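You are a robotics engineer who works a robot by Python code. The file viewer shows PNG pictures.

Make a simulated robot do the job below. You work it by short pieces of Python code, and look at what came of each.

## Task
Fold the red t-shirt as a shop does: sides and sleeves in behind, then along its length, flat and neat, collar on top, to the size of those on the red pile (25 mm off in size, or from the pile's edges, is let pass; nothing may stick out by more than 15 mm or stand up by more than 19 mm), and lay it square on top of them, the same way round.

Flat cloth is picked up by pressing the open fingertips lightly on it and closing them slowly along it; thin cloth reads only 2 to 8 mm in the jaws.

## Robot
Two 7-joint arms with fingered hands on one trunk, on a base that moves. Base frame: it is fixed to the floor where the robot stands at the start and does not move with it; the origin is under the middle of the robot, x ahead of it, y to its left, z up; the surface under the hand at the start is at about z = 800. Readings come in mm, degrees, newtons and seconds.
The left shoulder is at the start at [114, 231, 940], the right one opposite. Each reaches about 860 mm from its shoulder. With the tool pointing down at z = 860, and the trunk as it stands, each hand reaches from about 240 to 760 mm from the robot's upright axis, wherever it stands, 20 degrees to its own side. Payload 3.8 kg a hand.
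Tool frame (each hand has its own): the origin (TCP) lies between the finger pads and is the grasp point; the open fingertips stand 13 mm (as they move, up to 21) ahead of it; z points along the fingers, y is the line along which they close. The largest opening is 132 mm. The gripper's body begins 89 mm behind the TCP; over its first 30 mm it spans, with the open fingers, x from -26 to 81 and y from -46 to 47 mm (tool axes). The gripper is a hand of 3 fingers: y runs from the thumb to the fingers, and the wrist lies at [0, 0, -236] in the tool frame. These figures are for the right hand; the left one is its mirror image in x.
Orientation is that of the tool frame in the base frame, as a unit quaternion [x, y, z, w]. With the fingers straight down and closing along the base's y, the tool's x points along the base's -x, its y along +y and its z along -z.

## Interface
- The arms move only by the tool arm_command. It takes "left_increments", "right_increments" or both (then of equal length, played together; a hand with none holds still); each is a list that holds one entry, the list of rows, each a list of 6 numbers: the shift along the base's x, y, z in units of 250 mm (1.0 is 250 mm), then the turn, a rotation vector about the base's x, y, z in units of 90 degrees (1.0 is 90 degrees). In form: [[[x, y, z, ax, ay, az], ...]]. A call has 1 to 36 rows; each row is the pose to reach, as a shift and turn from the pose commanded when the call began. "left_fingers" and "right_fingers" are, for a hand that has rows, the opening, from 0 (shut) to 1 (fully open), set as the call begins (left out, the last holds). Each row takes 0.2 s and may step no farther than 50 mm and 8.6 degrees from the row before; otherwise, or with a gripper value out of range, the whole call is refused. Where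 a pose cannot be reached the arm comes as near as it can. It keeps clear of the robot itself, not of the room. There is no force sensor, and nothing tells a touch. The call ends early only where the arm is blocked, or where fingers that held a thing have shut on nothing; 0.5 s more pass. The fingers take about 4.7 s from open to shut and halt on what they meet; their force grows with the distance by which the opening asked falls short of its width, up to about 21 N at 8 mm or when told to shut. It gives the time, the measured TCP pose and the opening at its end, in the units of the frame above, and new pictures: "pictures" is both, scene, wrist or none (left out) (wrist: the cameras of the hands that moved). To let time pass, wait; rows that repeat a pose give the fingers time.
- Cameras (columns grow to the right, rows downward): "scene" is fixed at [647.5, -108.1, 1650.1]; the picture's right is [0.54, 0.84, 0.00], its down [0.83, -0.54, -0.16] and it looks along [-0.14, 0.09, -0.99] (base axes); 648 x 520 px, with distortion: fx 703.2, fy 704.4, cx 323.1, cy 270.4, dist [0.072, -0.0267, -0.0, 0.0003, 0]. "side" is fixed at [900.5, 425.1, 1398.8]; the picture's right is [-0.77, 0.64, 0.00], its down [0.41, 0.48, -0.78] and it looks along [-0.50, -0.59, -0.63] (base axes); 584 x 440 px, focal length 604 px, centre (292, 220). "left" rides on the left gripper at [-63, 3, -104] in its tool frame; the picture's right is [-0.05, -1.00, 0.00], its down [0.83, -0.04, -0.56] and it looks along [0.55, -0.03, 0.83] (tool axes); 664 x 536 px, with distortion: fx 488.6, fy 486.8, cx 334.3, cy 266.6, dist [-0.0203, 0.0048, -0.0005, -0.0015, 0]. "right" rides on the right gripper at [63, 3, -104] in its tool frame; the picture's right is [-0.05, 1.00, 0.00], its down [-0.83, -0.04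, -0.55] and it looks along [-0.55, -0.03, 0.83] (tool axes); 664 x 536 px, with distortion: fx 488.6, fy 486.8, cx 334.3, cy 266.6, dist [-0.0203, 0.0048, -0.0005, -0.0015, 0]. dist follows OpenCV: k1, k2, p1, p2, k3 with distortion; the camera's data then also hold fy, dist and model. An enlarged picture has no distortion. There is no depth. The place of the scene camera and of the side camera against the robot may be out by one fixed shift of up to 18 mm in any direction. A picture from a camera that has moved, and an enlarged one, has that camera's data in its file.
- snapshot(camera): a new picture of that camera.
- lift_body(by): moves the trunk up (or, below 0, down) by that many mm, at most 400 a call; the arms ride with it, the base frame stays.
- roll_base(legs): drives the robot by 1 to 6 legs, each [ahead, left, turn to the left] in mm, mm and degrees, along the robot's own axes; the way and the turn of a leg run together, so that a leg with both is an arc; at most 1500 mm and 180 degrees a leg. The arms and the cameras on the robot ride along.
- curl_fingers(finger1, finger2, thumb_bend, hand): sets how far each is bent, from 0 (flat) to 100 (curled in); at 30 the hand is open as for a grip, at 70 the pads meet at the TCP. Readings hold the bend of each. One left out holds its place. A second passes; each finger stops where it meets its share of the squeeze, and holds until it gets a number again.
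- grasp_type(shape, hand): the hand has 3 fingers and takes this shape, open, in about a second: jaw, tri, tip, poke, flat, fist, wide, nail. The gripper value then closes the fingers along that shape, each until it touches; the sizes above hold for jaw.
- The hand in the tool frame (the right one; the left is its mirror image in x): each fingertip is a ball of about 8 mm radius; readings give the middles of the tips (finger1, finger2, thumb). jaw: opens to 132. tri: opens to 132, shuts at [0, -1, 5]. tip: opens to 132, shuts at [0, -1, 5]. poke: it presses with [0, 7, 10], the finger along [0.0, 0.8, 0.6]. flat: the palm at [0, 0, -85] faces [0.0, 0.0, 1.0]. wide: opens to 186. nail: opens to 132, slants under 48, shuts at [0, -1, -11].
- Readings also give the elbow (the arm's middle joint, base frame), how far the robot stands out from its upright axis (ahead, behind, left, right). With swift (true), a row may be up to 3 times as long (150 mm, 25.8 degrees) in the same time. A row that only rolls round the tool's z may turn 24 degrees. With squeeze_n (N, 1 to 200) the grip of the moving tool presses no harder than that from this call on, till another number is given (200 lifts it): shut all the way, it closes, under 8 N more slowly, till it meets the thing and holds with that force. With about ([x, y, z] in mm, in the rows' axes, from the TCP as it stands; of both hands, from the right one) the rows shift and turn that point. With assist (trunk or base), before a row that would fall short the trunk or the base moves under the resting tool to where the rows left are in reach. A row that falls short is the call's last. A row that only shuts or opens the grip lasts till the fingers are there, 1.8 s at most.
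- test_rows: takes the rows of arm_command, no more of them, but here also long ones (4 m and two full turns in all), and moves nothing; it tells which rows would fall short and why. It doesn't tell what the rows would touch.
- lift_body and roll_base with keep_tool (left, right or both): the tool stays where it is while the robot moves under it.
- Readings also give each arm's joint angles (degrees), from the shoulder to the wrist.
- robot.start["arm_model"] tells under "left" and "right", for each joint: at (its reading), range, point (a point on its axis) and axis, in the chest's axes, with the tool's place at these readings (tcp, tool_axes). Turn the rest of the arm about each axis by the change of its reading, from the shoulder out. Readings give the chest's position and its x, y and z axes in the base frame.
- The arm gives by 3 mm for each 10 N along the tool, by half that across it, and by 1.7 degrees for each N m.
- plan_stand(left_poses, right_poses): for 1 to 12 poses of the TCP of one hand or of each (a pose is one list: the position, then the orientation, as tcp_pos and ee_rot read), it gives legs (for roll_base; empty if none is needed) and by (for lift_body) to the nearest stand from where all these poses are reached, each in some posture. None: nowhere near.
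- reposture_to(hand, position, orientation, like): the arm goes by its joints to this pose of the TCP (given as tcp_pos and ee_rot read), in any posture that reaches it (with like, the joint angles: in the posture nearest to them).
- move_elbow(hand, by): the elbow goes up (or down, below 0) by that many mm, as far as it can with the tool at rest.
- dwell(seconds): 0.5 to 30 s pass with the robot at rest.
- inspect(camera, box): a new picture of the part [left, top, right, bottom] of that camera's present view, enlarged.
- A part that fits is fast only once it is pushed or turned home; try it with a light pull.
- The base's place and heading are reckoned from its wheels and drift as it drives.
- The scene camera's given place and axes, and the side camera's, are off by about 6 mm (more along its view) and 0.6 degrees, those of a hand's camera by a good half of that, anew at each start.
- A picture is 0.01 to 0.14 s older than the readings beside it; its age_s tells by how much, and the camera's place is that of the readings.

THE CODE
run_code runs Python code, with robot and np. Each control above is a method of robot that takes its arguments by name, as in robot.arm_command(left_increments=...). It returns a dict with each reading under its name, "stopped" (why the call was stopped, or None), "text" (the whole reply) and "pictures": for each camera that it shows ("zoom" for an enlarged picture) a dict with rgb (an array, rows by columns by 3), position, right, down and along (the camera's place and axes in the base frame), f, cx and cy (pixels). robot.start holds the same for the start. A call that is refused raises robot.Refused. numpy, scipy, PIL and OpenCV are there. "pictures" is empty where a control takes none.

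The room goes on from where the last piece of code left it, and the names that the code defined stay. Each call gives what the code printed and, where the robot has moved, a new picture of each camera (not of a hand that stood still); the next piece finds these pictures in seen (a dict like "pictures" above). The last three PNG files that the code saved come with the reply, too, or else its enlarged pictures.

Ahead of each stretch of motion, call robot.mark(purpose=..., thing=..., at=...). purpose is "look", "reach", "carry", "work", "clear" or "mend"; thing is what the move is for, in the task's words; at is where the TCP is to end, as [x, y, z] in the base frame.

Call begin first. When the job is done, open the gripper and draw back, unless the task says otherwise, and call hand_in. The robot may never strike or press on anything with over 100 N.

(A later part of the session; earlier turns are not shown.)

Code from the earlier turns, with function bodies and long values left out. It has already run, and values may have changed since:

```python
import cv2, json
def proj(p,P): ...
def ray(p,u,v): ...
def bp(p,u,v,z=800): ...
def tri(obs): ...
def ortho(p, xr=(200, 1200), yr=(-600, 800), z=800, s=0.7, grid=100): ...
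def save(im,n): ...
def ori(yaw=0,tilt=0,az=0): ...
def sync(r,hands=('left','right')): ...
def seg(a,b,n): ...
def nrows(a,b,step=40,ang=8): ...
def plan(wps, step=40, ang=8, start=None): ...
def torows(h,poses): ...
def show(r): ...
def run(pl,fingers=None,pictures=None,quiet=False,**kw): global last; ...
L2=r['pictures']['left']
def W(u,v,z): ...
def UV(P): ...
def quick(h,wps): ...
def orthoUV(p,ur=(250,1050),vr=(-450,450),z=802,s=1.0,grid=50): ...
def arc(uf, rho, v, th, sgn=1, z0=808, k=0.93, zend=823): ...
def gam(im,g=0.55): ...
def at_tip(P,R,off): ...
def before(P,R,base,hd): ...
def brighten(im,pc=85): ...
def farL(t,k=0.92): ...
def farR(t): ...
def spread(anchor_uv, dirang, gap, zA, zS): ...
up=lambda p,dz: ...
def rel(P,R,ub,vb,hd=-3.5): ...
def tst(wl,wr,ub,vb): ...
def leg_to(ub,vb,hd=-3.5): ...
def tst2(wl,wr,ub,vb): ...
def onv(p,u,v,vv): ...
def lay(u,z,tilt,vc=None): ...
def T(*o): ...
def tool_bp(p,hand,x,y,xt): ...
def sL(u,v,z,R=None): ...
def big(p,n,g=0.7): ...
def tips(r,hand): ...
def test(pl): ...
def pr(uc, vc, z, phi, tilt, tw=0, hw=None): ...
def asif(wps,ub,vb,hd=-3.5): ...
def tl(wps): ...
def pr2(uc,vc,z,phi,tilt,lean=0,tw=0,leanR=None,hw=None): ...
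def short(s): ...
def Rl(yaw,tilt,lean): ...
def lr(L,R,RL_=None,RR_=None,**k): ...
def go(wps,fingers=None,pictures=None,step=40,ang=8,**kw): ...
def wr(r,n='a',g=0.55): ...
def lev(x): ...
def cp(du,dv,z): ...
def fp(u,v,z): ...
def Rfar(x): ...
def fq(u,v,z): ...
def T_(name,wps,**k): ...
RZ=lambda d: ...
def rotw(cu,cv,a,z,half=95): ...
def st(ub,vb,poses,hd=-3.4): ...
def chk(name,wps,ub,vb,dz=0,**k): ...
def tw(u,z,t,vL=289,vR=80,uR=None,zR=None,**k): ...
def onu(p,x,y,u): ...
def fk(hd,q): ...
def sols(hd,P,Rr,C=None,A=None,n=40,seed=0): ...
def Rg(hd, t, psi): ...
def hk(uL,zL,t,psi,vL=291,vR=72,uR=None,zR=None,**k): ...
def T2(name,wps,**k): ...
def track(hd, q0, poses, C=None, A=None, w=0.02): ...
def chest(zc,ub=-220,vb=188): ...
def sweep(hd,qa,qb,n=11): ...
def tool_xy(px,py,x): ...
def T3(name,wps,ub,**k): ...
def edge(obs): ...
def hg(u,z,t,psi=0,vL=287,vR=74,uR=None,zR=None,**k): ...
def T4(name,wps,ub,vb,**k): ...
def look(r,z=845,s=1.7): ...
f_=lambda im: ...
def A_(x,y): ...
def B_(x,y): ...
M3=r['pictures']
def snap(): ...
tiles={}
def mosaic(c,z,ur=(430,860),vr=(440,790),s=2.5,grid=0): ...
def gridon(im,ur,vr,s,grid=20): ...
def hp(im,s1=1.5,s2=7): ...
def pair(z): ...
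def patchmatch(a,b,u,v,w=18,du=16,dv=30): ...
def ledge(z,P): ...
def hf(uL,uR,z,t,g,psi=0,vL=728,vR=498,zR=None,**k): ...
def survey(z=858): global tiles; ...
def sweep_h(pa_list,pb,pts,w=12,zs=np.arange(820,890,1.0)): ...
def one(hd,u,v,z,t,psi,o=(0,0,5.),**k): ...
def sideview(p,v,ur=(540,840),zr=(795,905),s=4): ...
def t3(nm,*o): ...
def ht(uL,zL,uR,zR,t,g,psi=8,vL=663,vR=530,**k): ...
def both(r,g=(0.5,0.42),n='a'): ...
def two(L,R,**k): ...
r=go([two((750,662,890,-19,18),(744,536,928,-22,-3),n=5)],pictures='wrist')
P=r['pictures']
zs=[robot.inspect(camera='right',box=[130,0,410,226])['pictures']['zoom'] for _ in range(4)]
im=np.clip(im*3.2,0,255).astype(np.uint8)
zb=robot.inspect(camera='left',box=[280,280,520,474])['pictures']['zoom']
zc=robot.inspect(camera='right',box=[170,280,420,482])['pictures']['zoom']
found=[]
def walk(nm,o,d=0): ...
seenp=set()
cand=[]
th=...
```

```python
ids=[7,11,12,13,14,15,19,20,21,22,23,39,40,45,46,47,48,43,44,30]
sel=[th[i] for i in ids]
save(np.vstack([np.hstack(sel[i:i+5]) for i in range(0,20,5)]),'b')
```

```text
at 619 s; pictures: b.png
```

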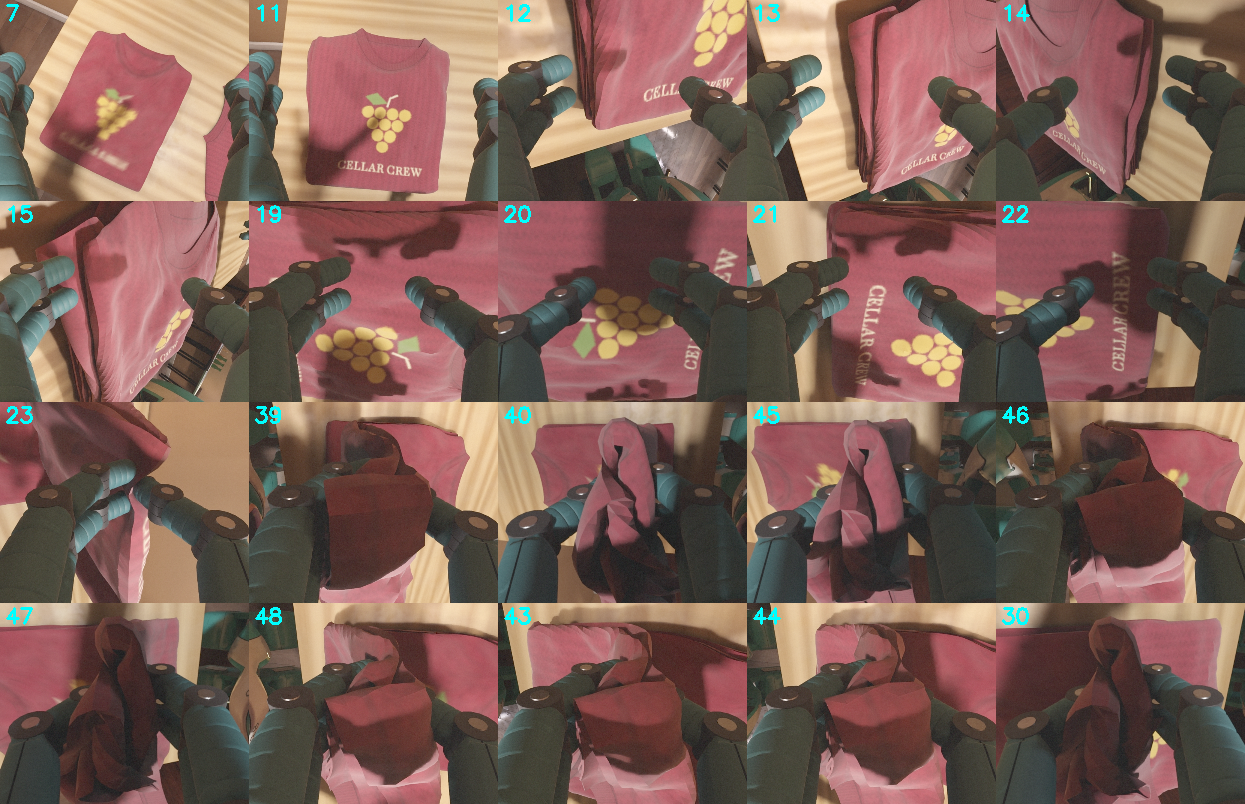

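```python
ims=[gam(orthoUV(p_,ur=(560,820),vr=(520,720),z=840,s=2.2,grid=20),0.6) for p_ in (M3['left'],M3['right'],L2)]
save(np.hstack(ims),'a')
```

```text
at 619 s; pictures: a.png
```

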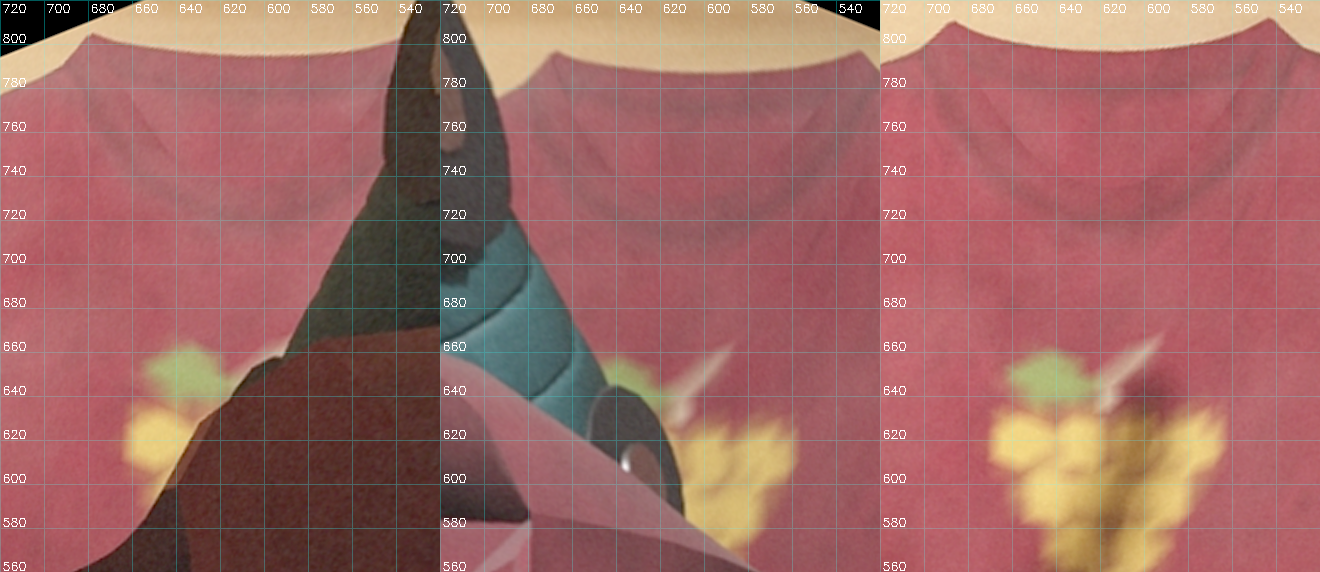

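```python
r=go([two((755,662,878,-19,10),(755,532,893,-18,6),n=4)])
r=go([two((755,662,879,-19,10),(755,532,893,-18,6),n=4),two((760,664,888,-17,10),(780,530,886,-12,8),n=5)],fingers={'left':0.3},pictures='wrist')
both(r)
P=r['pictures'];save(np.hstack([gam(orthoUV(P[k],ur=(620,840),vr=vr,z=855,s=3.2,grid=10),g) for k,vr,g in (('left',(590,790),0.5),('right',(440,640),0.42))]),'b')
z=robot.inspect(camera='scene',box=[568,0,648,70]); save(gam(z['pictures']['zoom']['rgb'],0.6),'c')
print(np.round(tips(r,'left'),1))
```

```text
t 620.3 stopped None
left [796.1, 615.1, 883.3] cmd [795.7 615.4 882.7] dR 0.3 gap 0.0 q [106.6, 25.3, -86.7, 36.4, -60.8, 92.4, 33.9] elb [620.9, 805.0, 1139.8]
right [787.6, 483.7, 897.8] cmd [787.6 484.3 897.7] dR 0.2 gap 0.0 q [109.1, 31.0, -91.5, 43.2, -59.9, 92.6, 33.3] elb [586.8, 333.1, 1161.1]
base [218.1, 606.5, -3.9] chest [237.2, 608.7, 1137.1]
t 624.0 stopped None
left [800.9, 616.3, 892.8] cmd [800.6 617.1 892.7] dR 0.3 gap 40.0 q [107.5, 27.5, -86.6, 40.2, -61.4, 90.7, 35.3] elb [622.1, 815.1, 1148.0]
right [811.1, 481.1, 891.2] cmd [811.9 480.6 890.8] dR 0.2 gap 0.0 q [108.6, 32.3, -91.1, 44.2, -62.0, 86.6, 32.1] elb [585.8, 325.1, 1159.9]
base [218.1, 606.6, -3.9] chest [237.3, 608.8, 1137.1]
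[[732.5 674.5 894.4]
 [734.2 651.2 897.9]
 [788.4 663.4 880.7]]
at 625 s; pictures: scene, right, left, side, a.png, b.png, c.png
```

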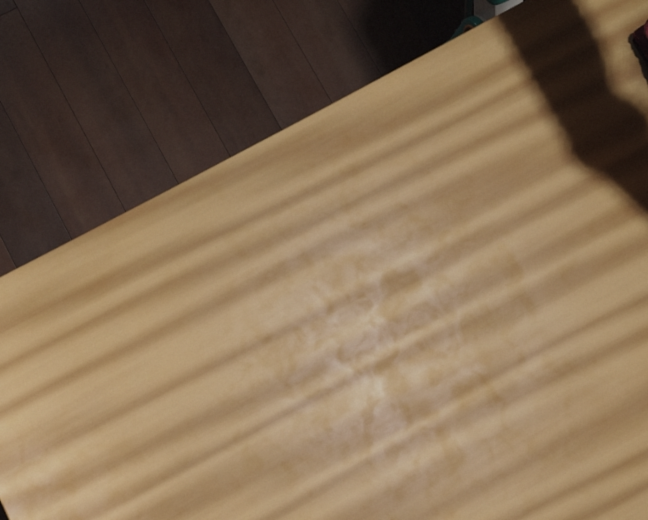

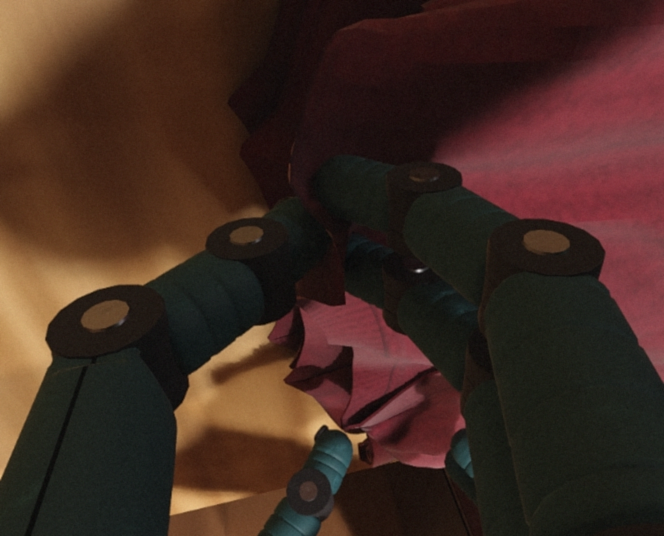

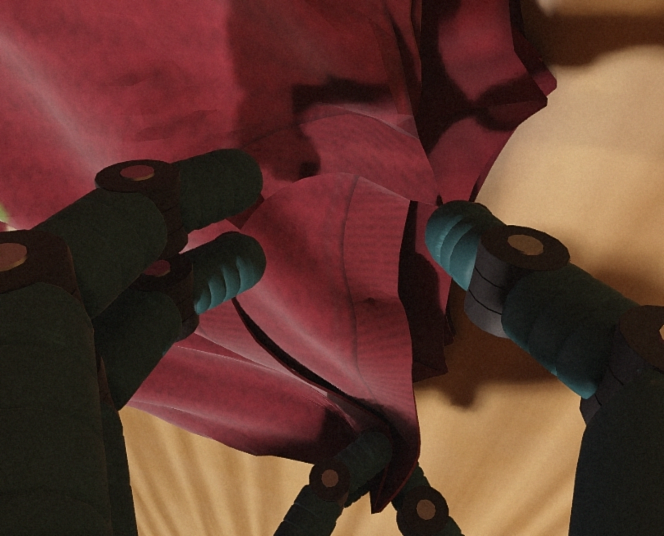

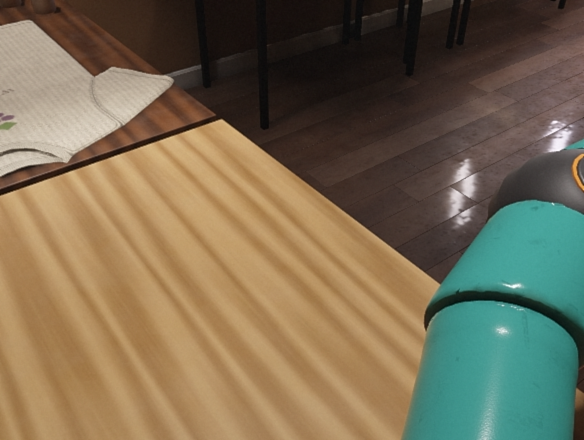

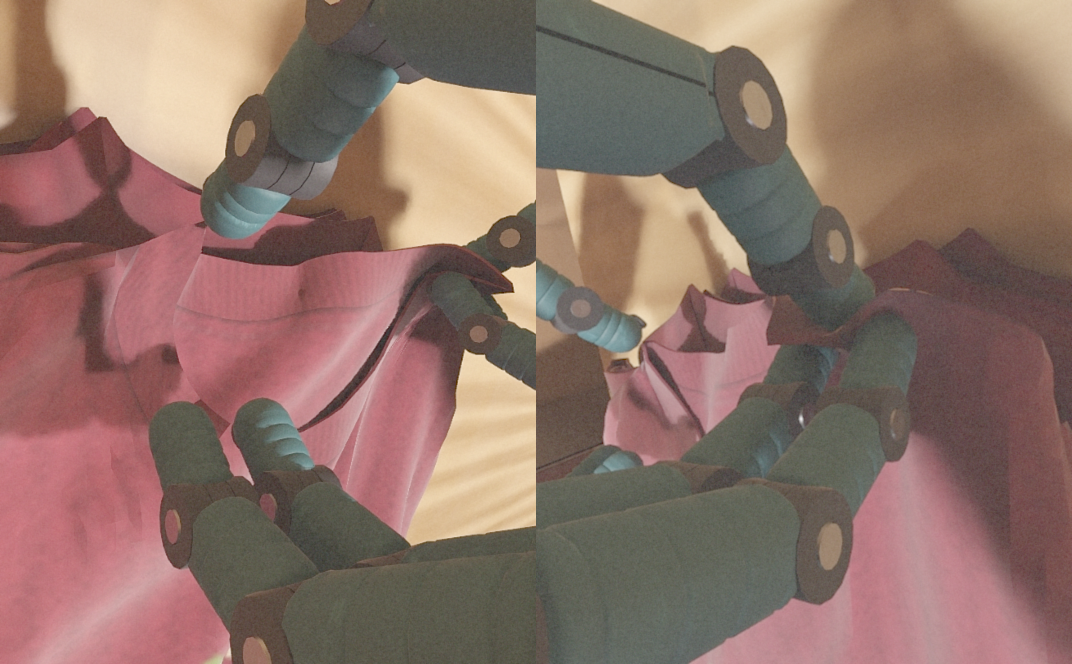

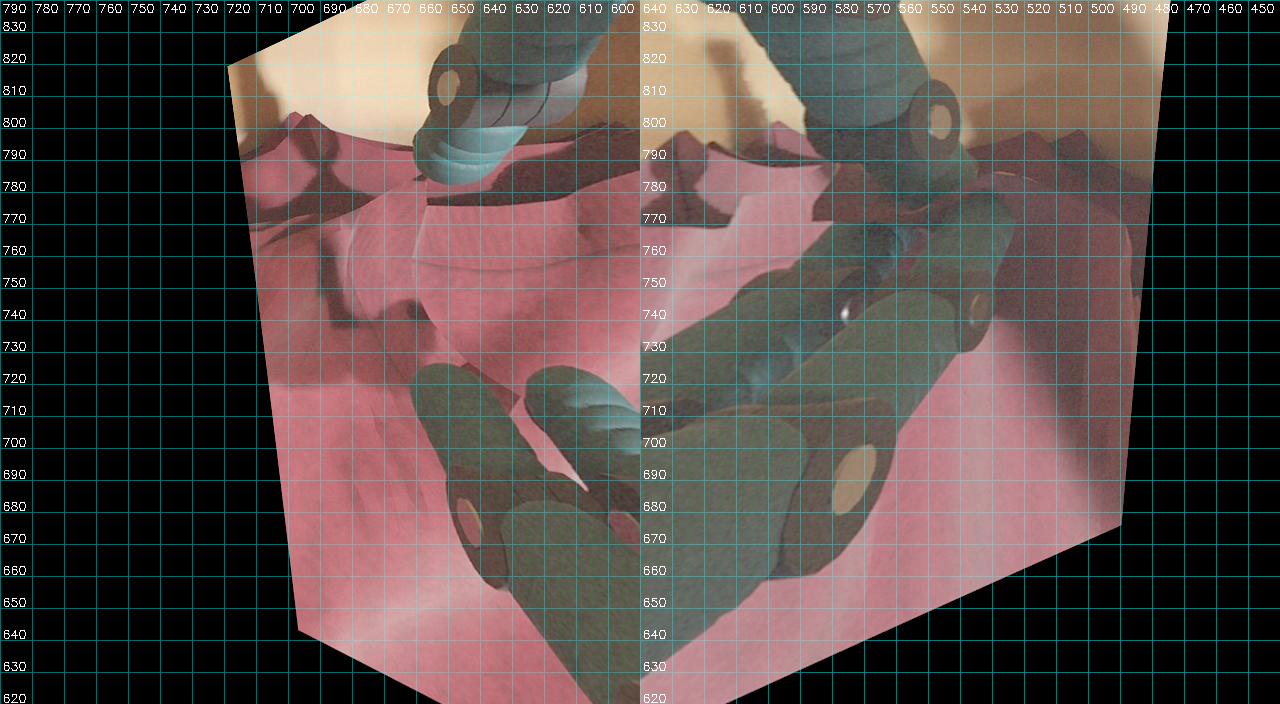

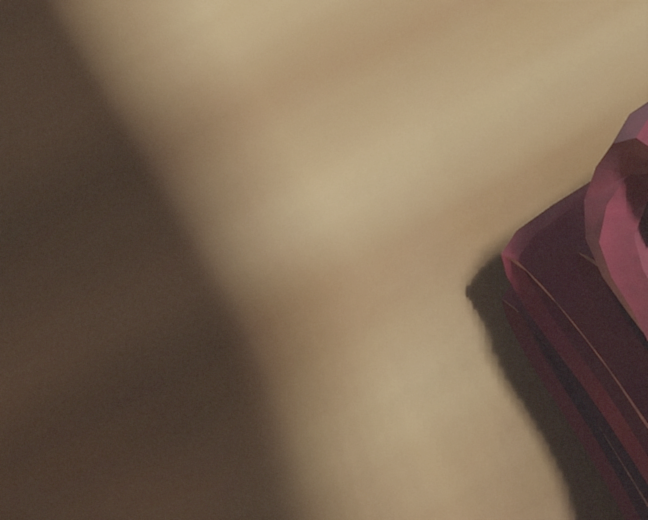

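```python
oF=(0,28,5.)
def lf(u,v,z,t=-8,psi=4): return one('left',u,v,z,t,psi,oF)
wp=[dict(**lf(733,688,876),**one('right',781,530,875,-12,8),n=2),dict(**lf(735,689,859.5),**one('right',782,530,866,-12,8),n=2),dict(**lf(757,699,859),**one('right',782,530,862,-12,8),n=4)]
r=go(wp,pictures='wrist')
both(r)
P=r['pictures'];save(np.hstack([gam(orthoUV(P[k],ur=(620,840),vr=vr,z=855,s=3.2,grid=10),g) for k,vr,g in (('left',(590,790),0.5),('right',(440,640),0.42))]),'b')
print(np.round(tips(r,'left'),1))
```

```text
t 631.2 stopped None
left [826.2, 649.9, 860.5] cmd [826.7 650.1 860. ] dR 0.4 gap 39.6 q [107.2, 31.1, -92.3, 47.3, -67.3, 81.9, 36.5] elb [623.1, 836.1, 1150.0]
right [813.0, 480.7, 866.5] cmd [813.9 480.5 866.8] dR 0.2 gap 0.0 q [106.5, 30.5, -91.4, 41.7, -62.7, 85.1, 30.5] elb [587.1, 332.2, 1145.1]
base [218.1, 606.6, -3.9] chest [237.1, 608.8, 1137.2]
[[757.7 710.8 858.3]
 [756.8 686.6 860.2]
 [813.1 699.  852.4]]
at 631 s; pictures: scene, right, left, side, a.png, b.png
```

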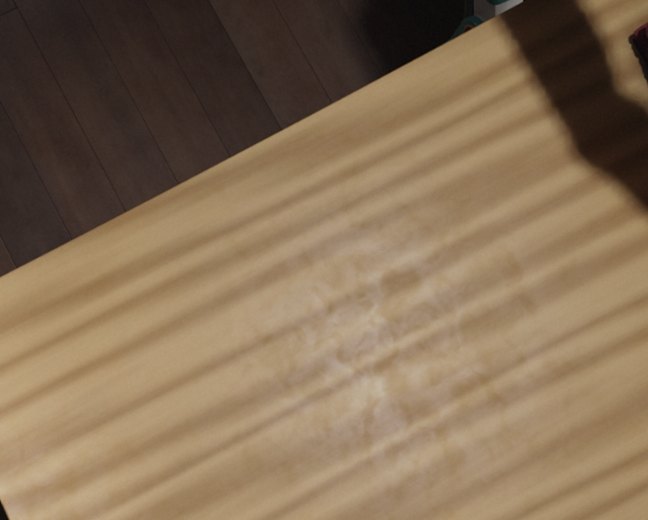

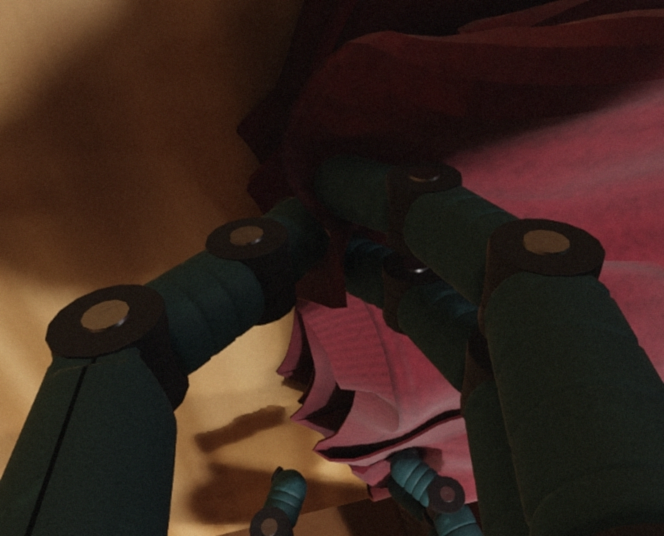

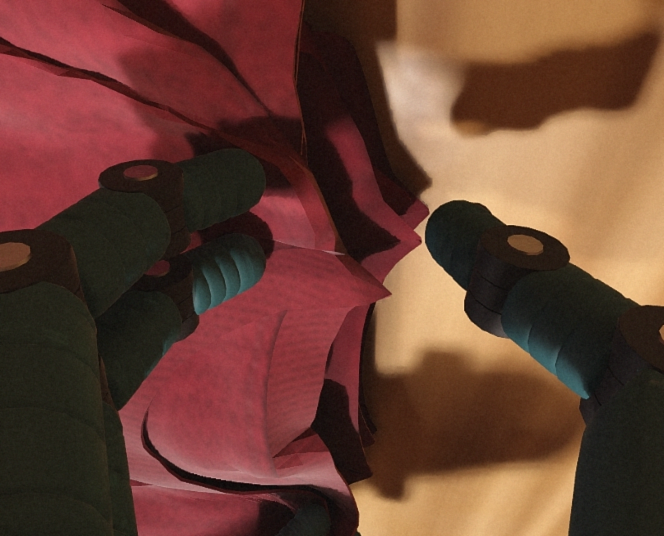

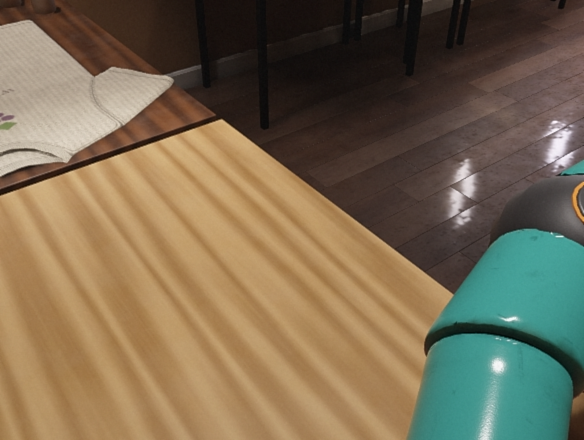

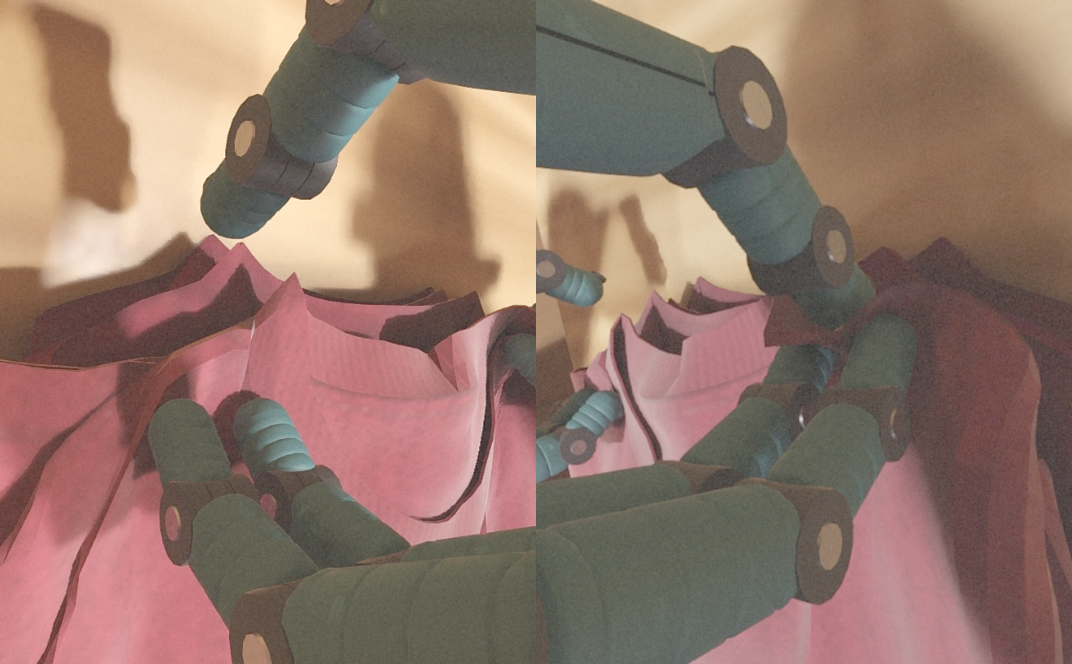

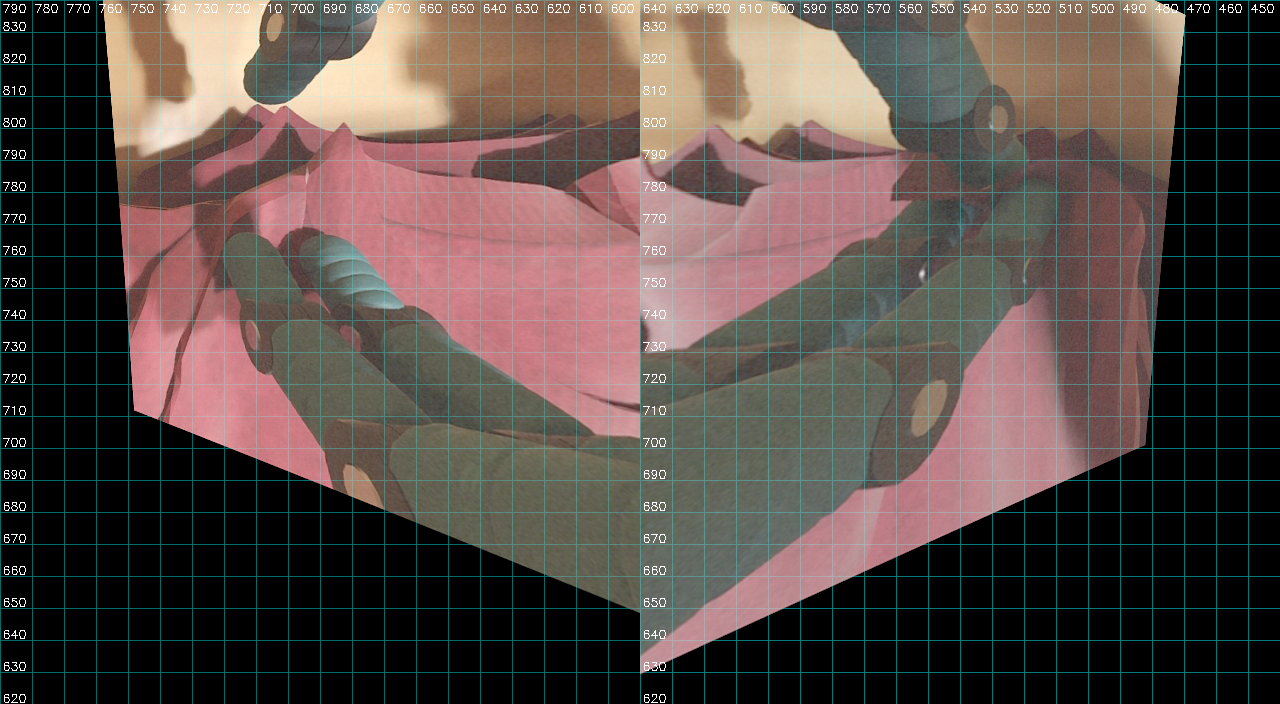

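```python
r=go([one('right',783,523,859,-10,8,n=2)])
robot.mark(purpose='clear',thing='red t-shirt',at=list(map(float,W(630,750,1075))))
r=go([dict(**lf(757,699,859),**one('right',800,523,860,-7,8),n=6),dict(**lf(757,699,885),**one('right',803,522,888,-6,8),n=2)],fingers={'right':0.27})
r=go([hg(730,1000,0,0,725,495),hg(625,1075,0,-8,750,470)],fingers={'left':1,'right':1},pictures='wrist')
survey(862)
z=robot.inspect(camera='scene',box=[568,0,648,70]); save(gam(z['pictures']['zoom']['rgb'],0.6),'c')
```

```text
t 632.2 stopped None
left [826.3, 649.9, 860.8] cmd [826.7 650.1 860. ] dR 0.4 gap 40.0 q [107.3, 31.1, -92.3, 47.4, -67.3, 81.8, 36.6] elb [623.1, 836.1, 1150.0]
right [813.5, 473.9, 864.0] cmd [814.3 473.5 863.9] dR 0.2 gap 0.0 q [106.4, 33.2, -91.7, 46.4, -63.8, 82.4, 32.1] elb [584.9, 317.1, 1148.9]
base [218.1, 606.5, -3.9] chest [237.0, 608.8, 1137.2]
t 634.5 stopped None
left [826.4, 649.6, 886.2] cmd [826.7 650.1 886. ] dR 0.2 gap 39.6 q [109.4, 32.3, -91.7, 48.6, -66.8, 83.9, 37.4] elb [622.9, 839.1, 1163.9]
right [833.2, 471.6, 892.6] cmd [833.8 471.3 892.9] dR 0.5 gap 37.4 q [108.9, 33.6, -91.1, 45.2, -64.8, 82.2, 31.3] elb [584.9, 319.0, 1164.2]
base [218.1, 606.6, -3.9] chest [237.2, 608.9, 1137.2]
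t 636.9 stopped None
left [670.0, 709.5, 1080.1] cmd [ 669.6  709.8 1080. ] dR 0.2 gap 131.7 q [134.4, 59.6, -90.5, 102.9, -63.7, 94.6, 69.1] elb [555.1, 953.8, 1314.8]
right [653.3, 431.9, 1079.7] cmd [ 652.6  431.7 1080. ] dR 0.2 gap 132.1 q [136.6, 62.0, -94.2, 103.7, -63.2, 92.8, 65.5] elb [491.8, 212.9, 1322.0]
base [218.2, 606.6, -3.9] chest [238.5, 609.0, 1136.1]
[ 623.4  797.4 1190.3] [ 622.1  422.1 1189.8]
at 637 s; pictures: scene, right, left, side, a.png, b.png, c.png
```

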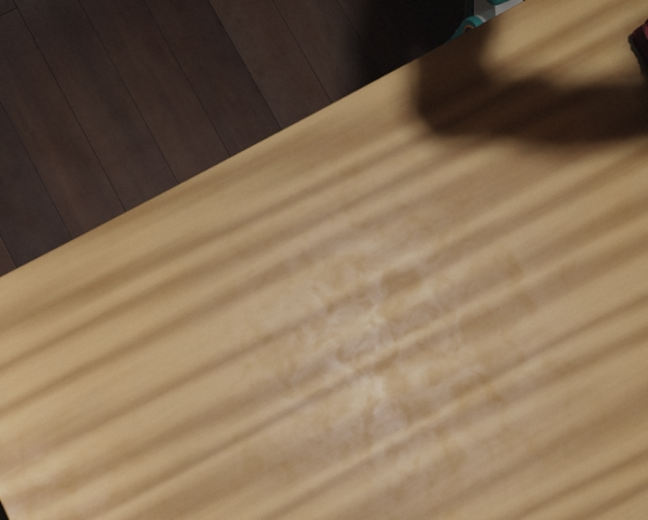

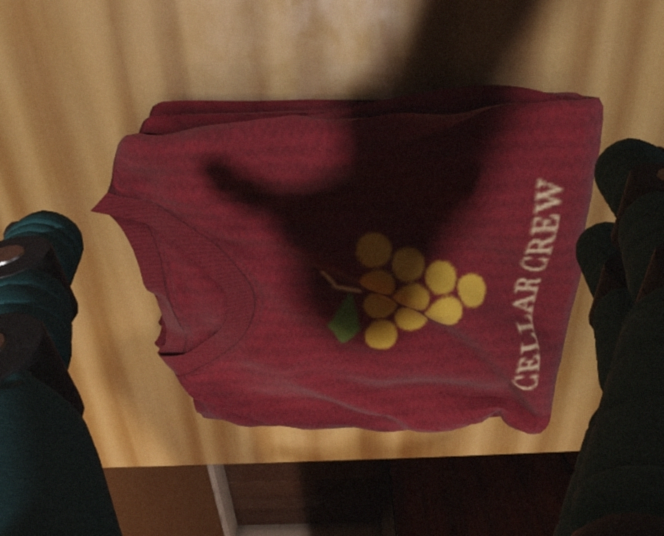

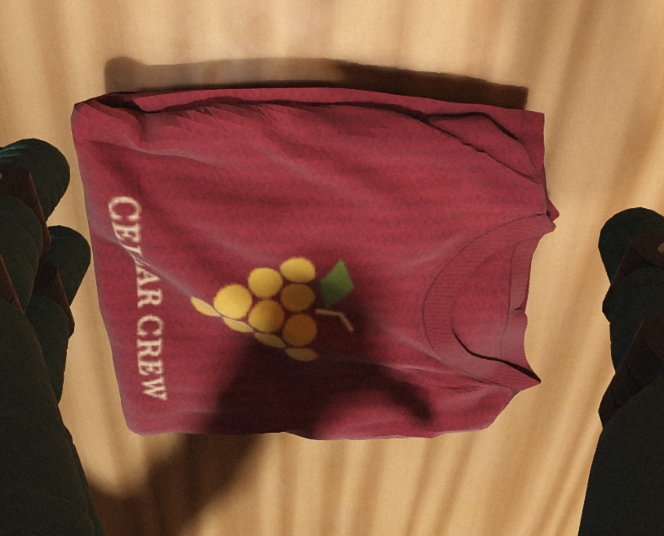

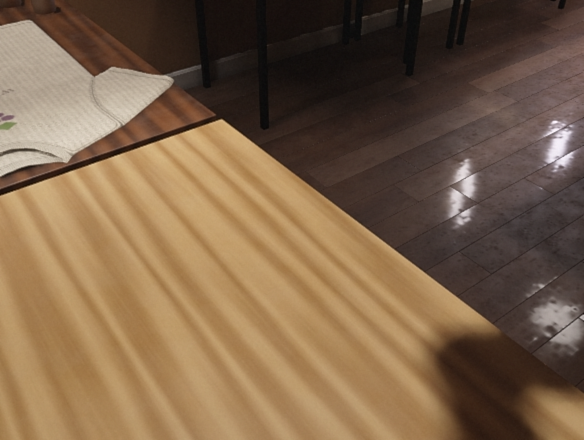

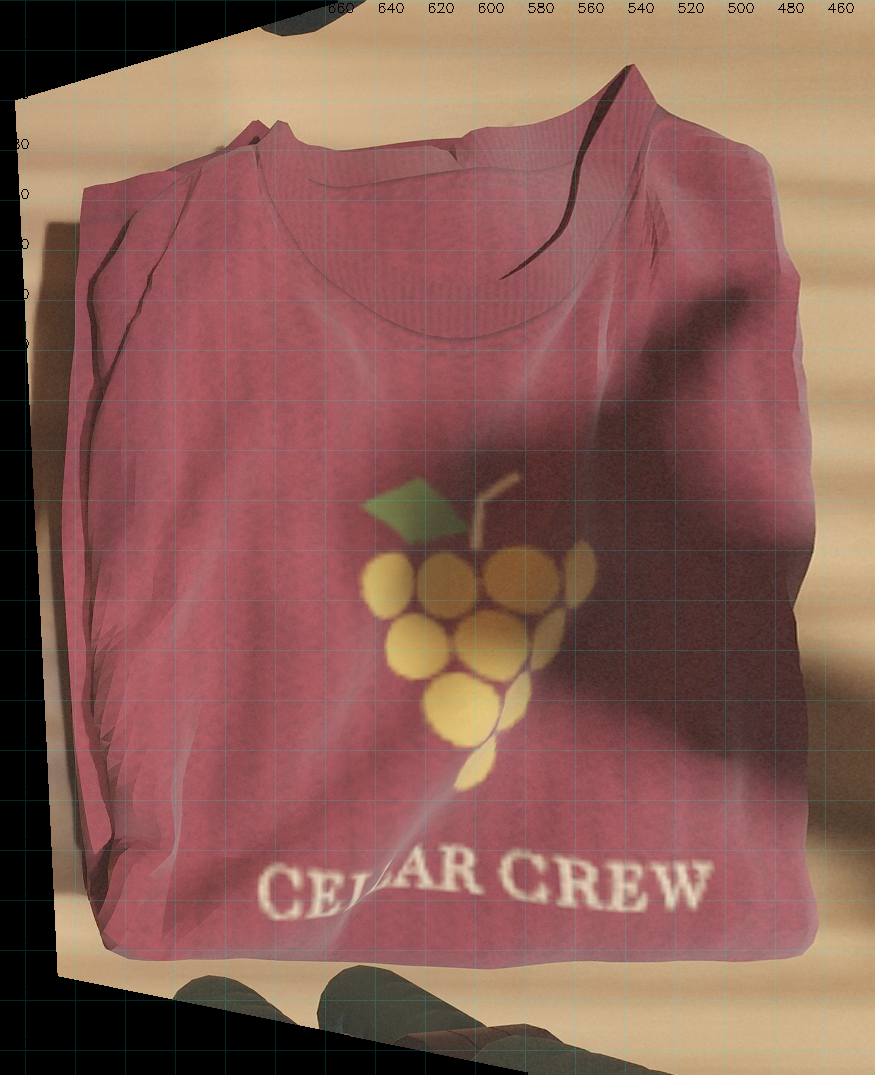

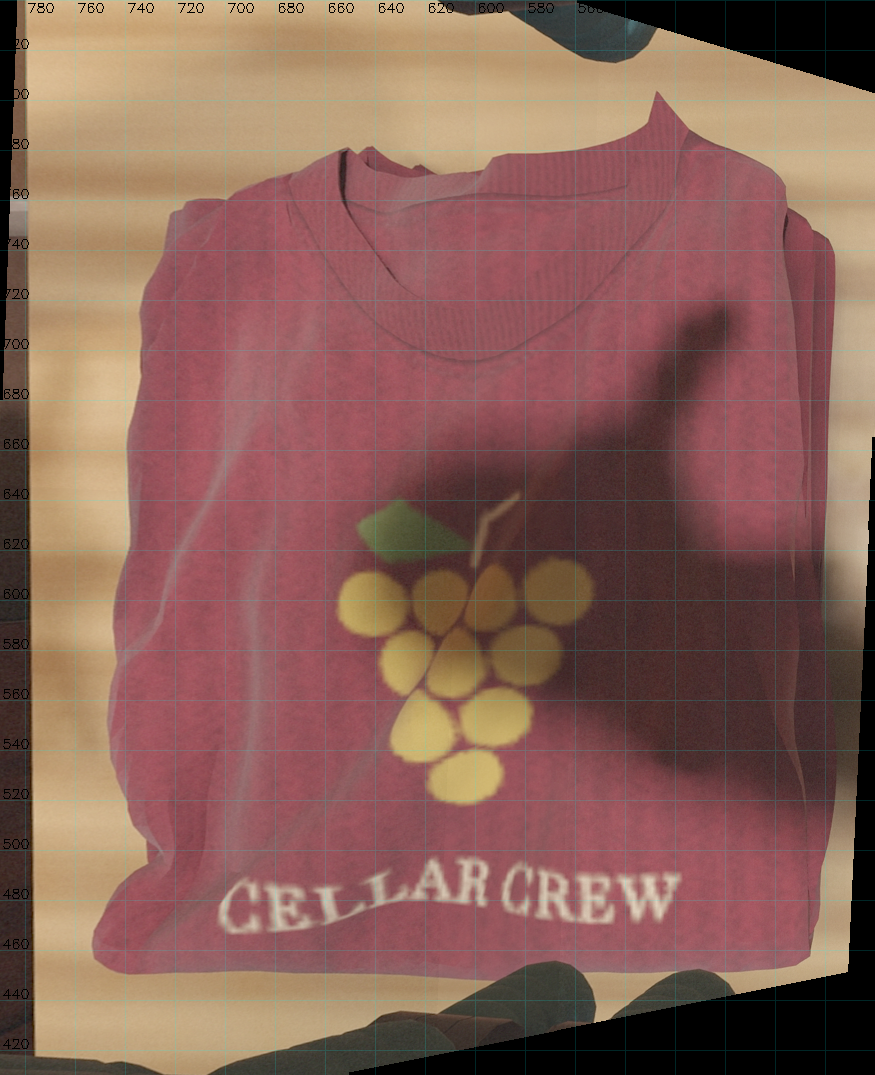

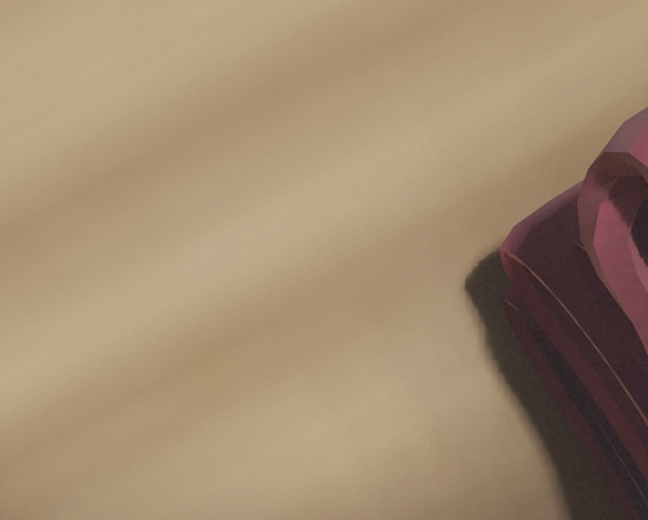

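```python
tilesB=tiles
oO=(0,73.5,5.)
def ff(L,R,t=15,psi=0,**k): return dict(**one('left',*L,t,psi,oO),**one('right',*R,t,psi,oO),**k)
robot.mark(purpose='work',thing='red t-shirt (smooth and press flat)',at=list(map(float,W(630,700,890))))
wp=[ff((552,700,900),(476,505,900)),ff((552,700,869),(473,505,860),n=3),ff((556,706,868),(471,505,851),n=2),ff((561,713,868),(471,505,850.5),n=3)]
T2('x',wp)
r=go(wp,pictures='wrist'); both(r)
print(np.round(tips(r,'left'),1),np.round(tips(r,'right'),1))
z=robot.inspect(camera='scene',box=[568,0,648,70]); save(gam(z['pictures']['zoom']['rgb'],0.6),'c')
```

```text
x 13 | every row is in reach
t 639.9 stopped None
left [672.8, 672.9, 891.9] cmd [673.1 673.2 891.9] dR 0.4 gap 131.7 q [118.6, 55.0, -100.7, 121.3, -100.2, 66.5, 94.8] elb [591.1, 948.0, 1239.0]
right [570.7, 472.1, 874.4] cmd [570.5 471.  874.4] dR 0.2 gap 131.3 q [119.1, 57.3, -105.1, 139.6, -110.1, 67.1, 111.2] elb [532.0, 212.0, 1242.1]
base [218.1, 606.6, -3.9] chest [236.7, 608.9, 1137.8]
[[560.5 724.3 866.9]
 [559.5 700.1 868.1]
 [704.1 712.8 905.9]] [[470.7 494.2 850.9]
 [470.7 517.8 850.3]
 [615.5 506.1 890.9]]
at 641 s; pictures: scene, right, left, side, a.png, c.png
```

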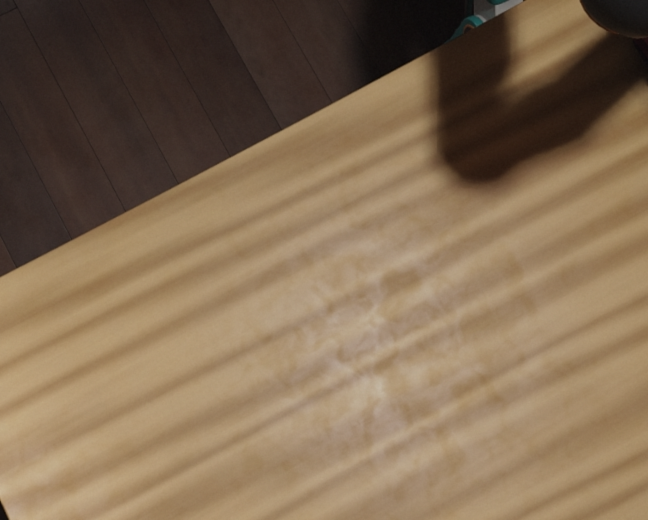

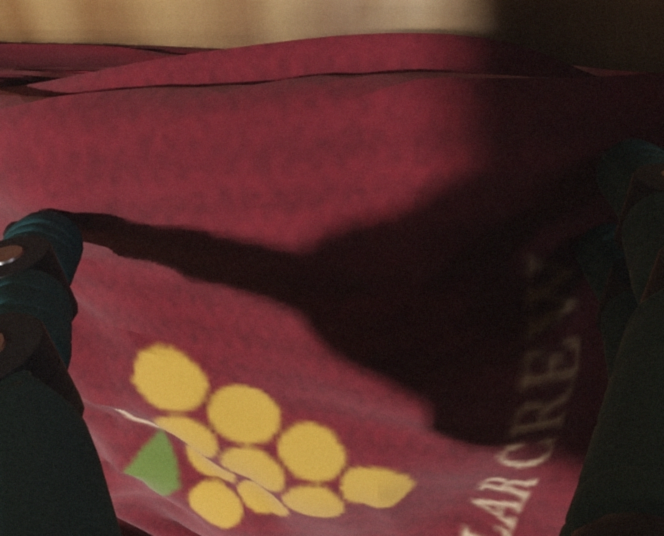

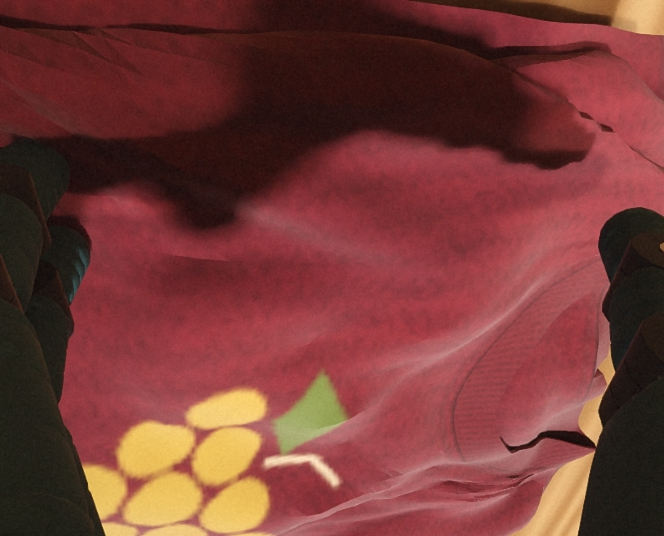

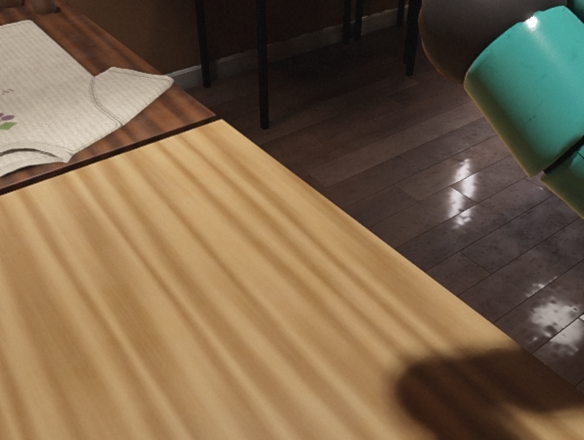

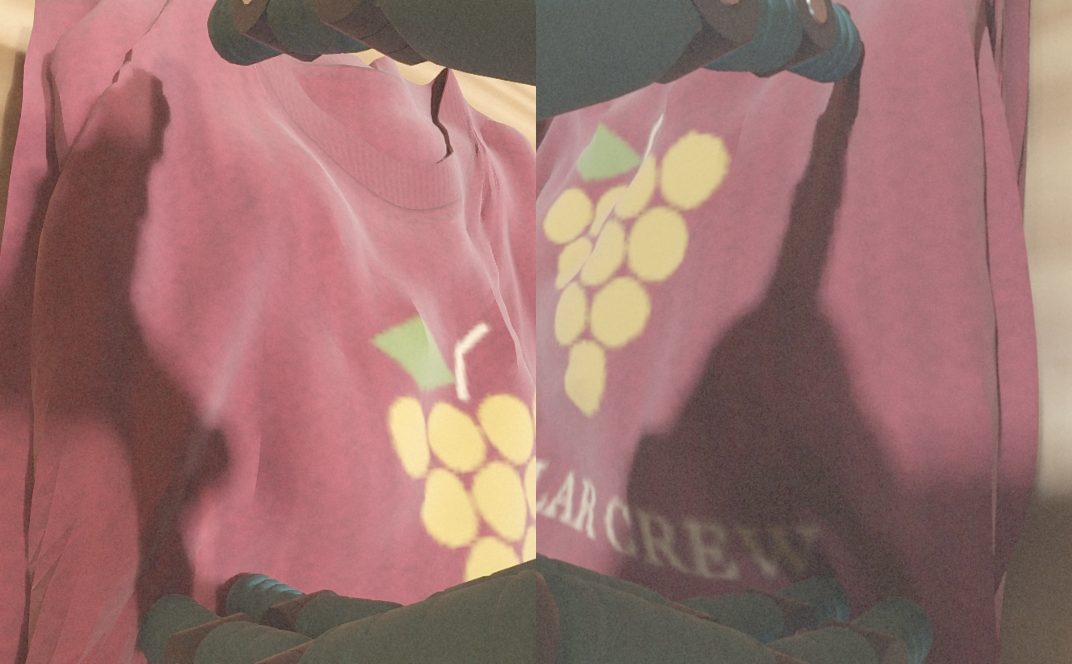

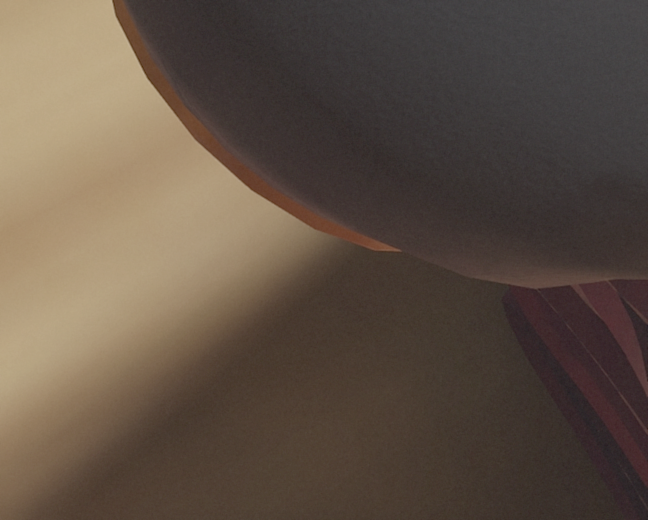

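```python
r=go([ff((560,713,893),(471,505,890),n=2),ff((476,722,898),(474,550,898),n=3)],pictures='wrist'); both(r)
P4=r['pictures']
z=robot.inspect(camera='scene',box=[568,0,648,70]); save(gam(z['pictures']['zoom']['rgb'],0.6),'c')
save(np.vstack([gam(orthoUV(P4[k],ur=(440,640),vr=(440,790),z=862,s=2.5,grid=20),0.5) for k in('left','right')]),'b')
print(UV(P4['left']['position']),UV(P4['right']['position']))
```

```text
t 643.4 stopped None
left [589.4, 687.0, 922.0] cmd [588.8 687.3 921.9] dR 0.3 gap 131.7 q [123.6, 58.9, -98.5, 139.0, -99.6, 70.8, 108.5] elb [576.0, 962.0, 1266.0]
right [576.2, 516.0, 921.8] cmd [576.3 515.8 921.9] dR 0.2 gap 132.1 q [126.2, 51.9, -99.1, 135.7, -98.1, 69.2, 111.0] elb [539.0, 249.0, 1274.0]
base [218.1, 606.6, -3.9] chest [237.2, 608.7, 1137.4]
[ 517.2  784.9 1020.3] [ 513.1  486.2 1019.7]
at 643 s; pictures: scene, right, left, side, a.png, c.png, b.png
```

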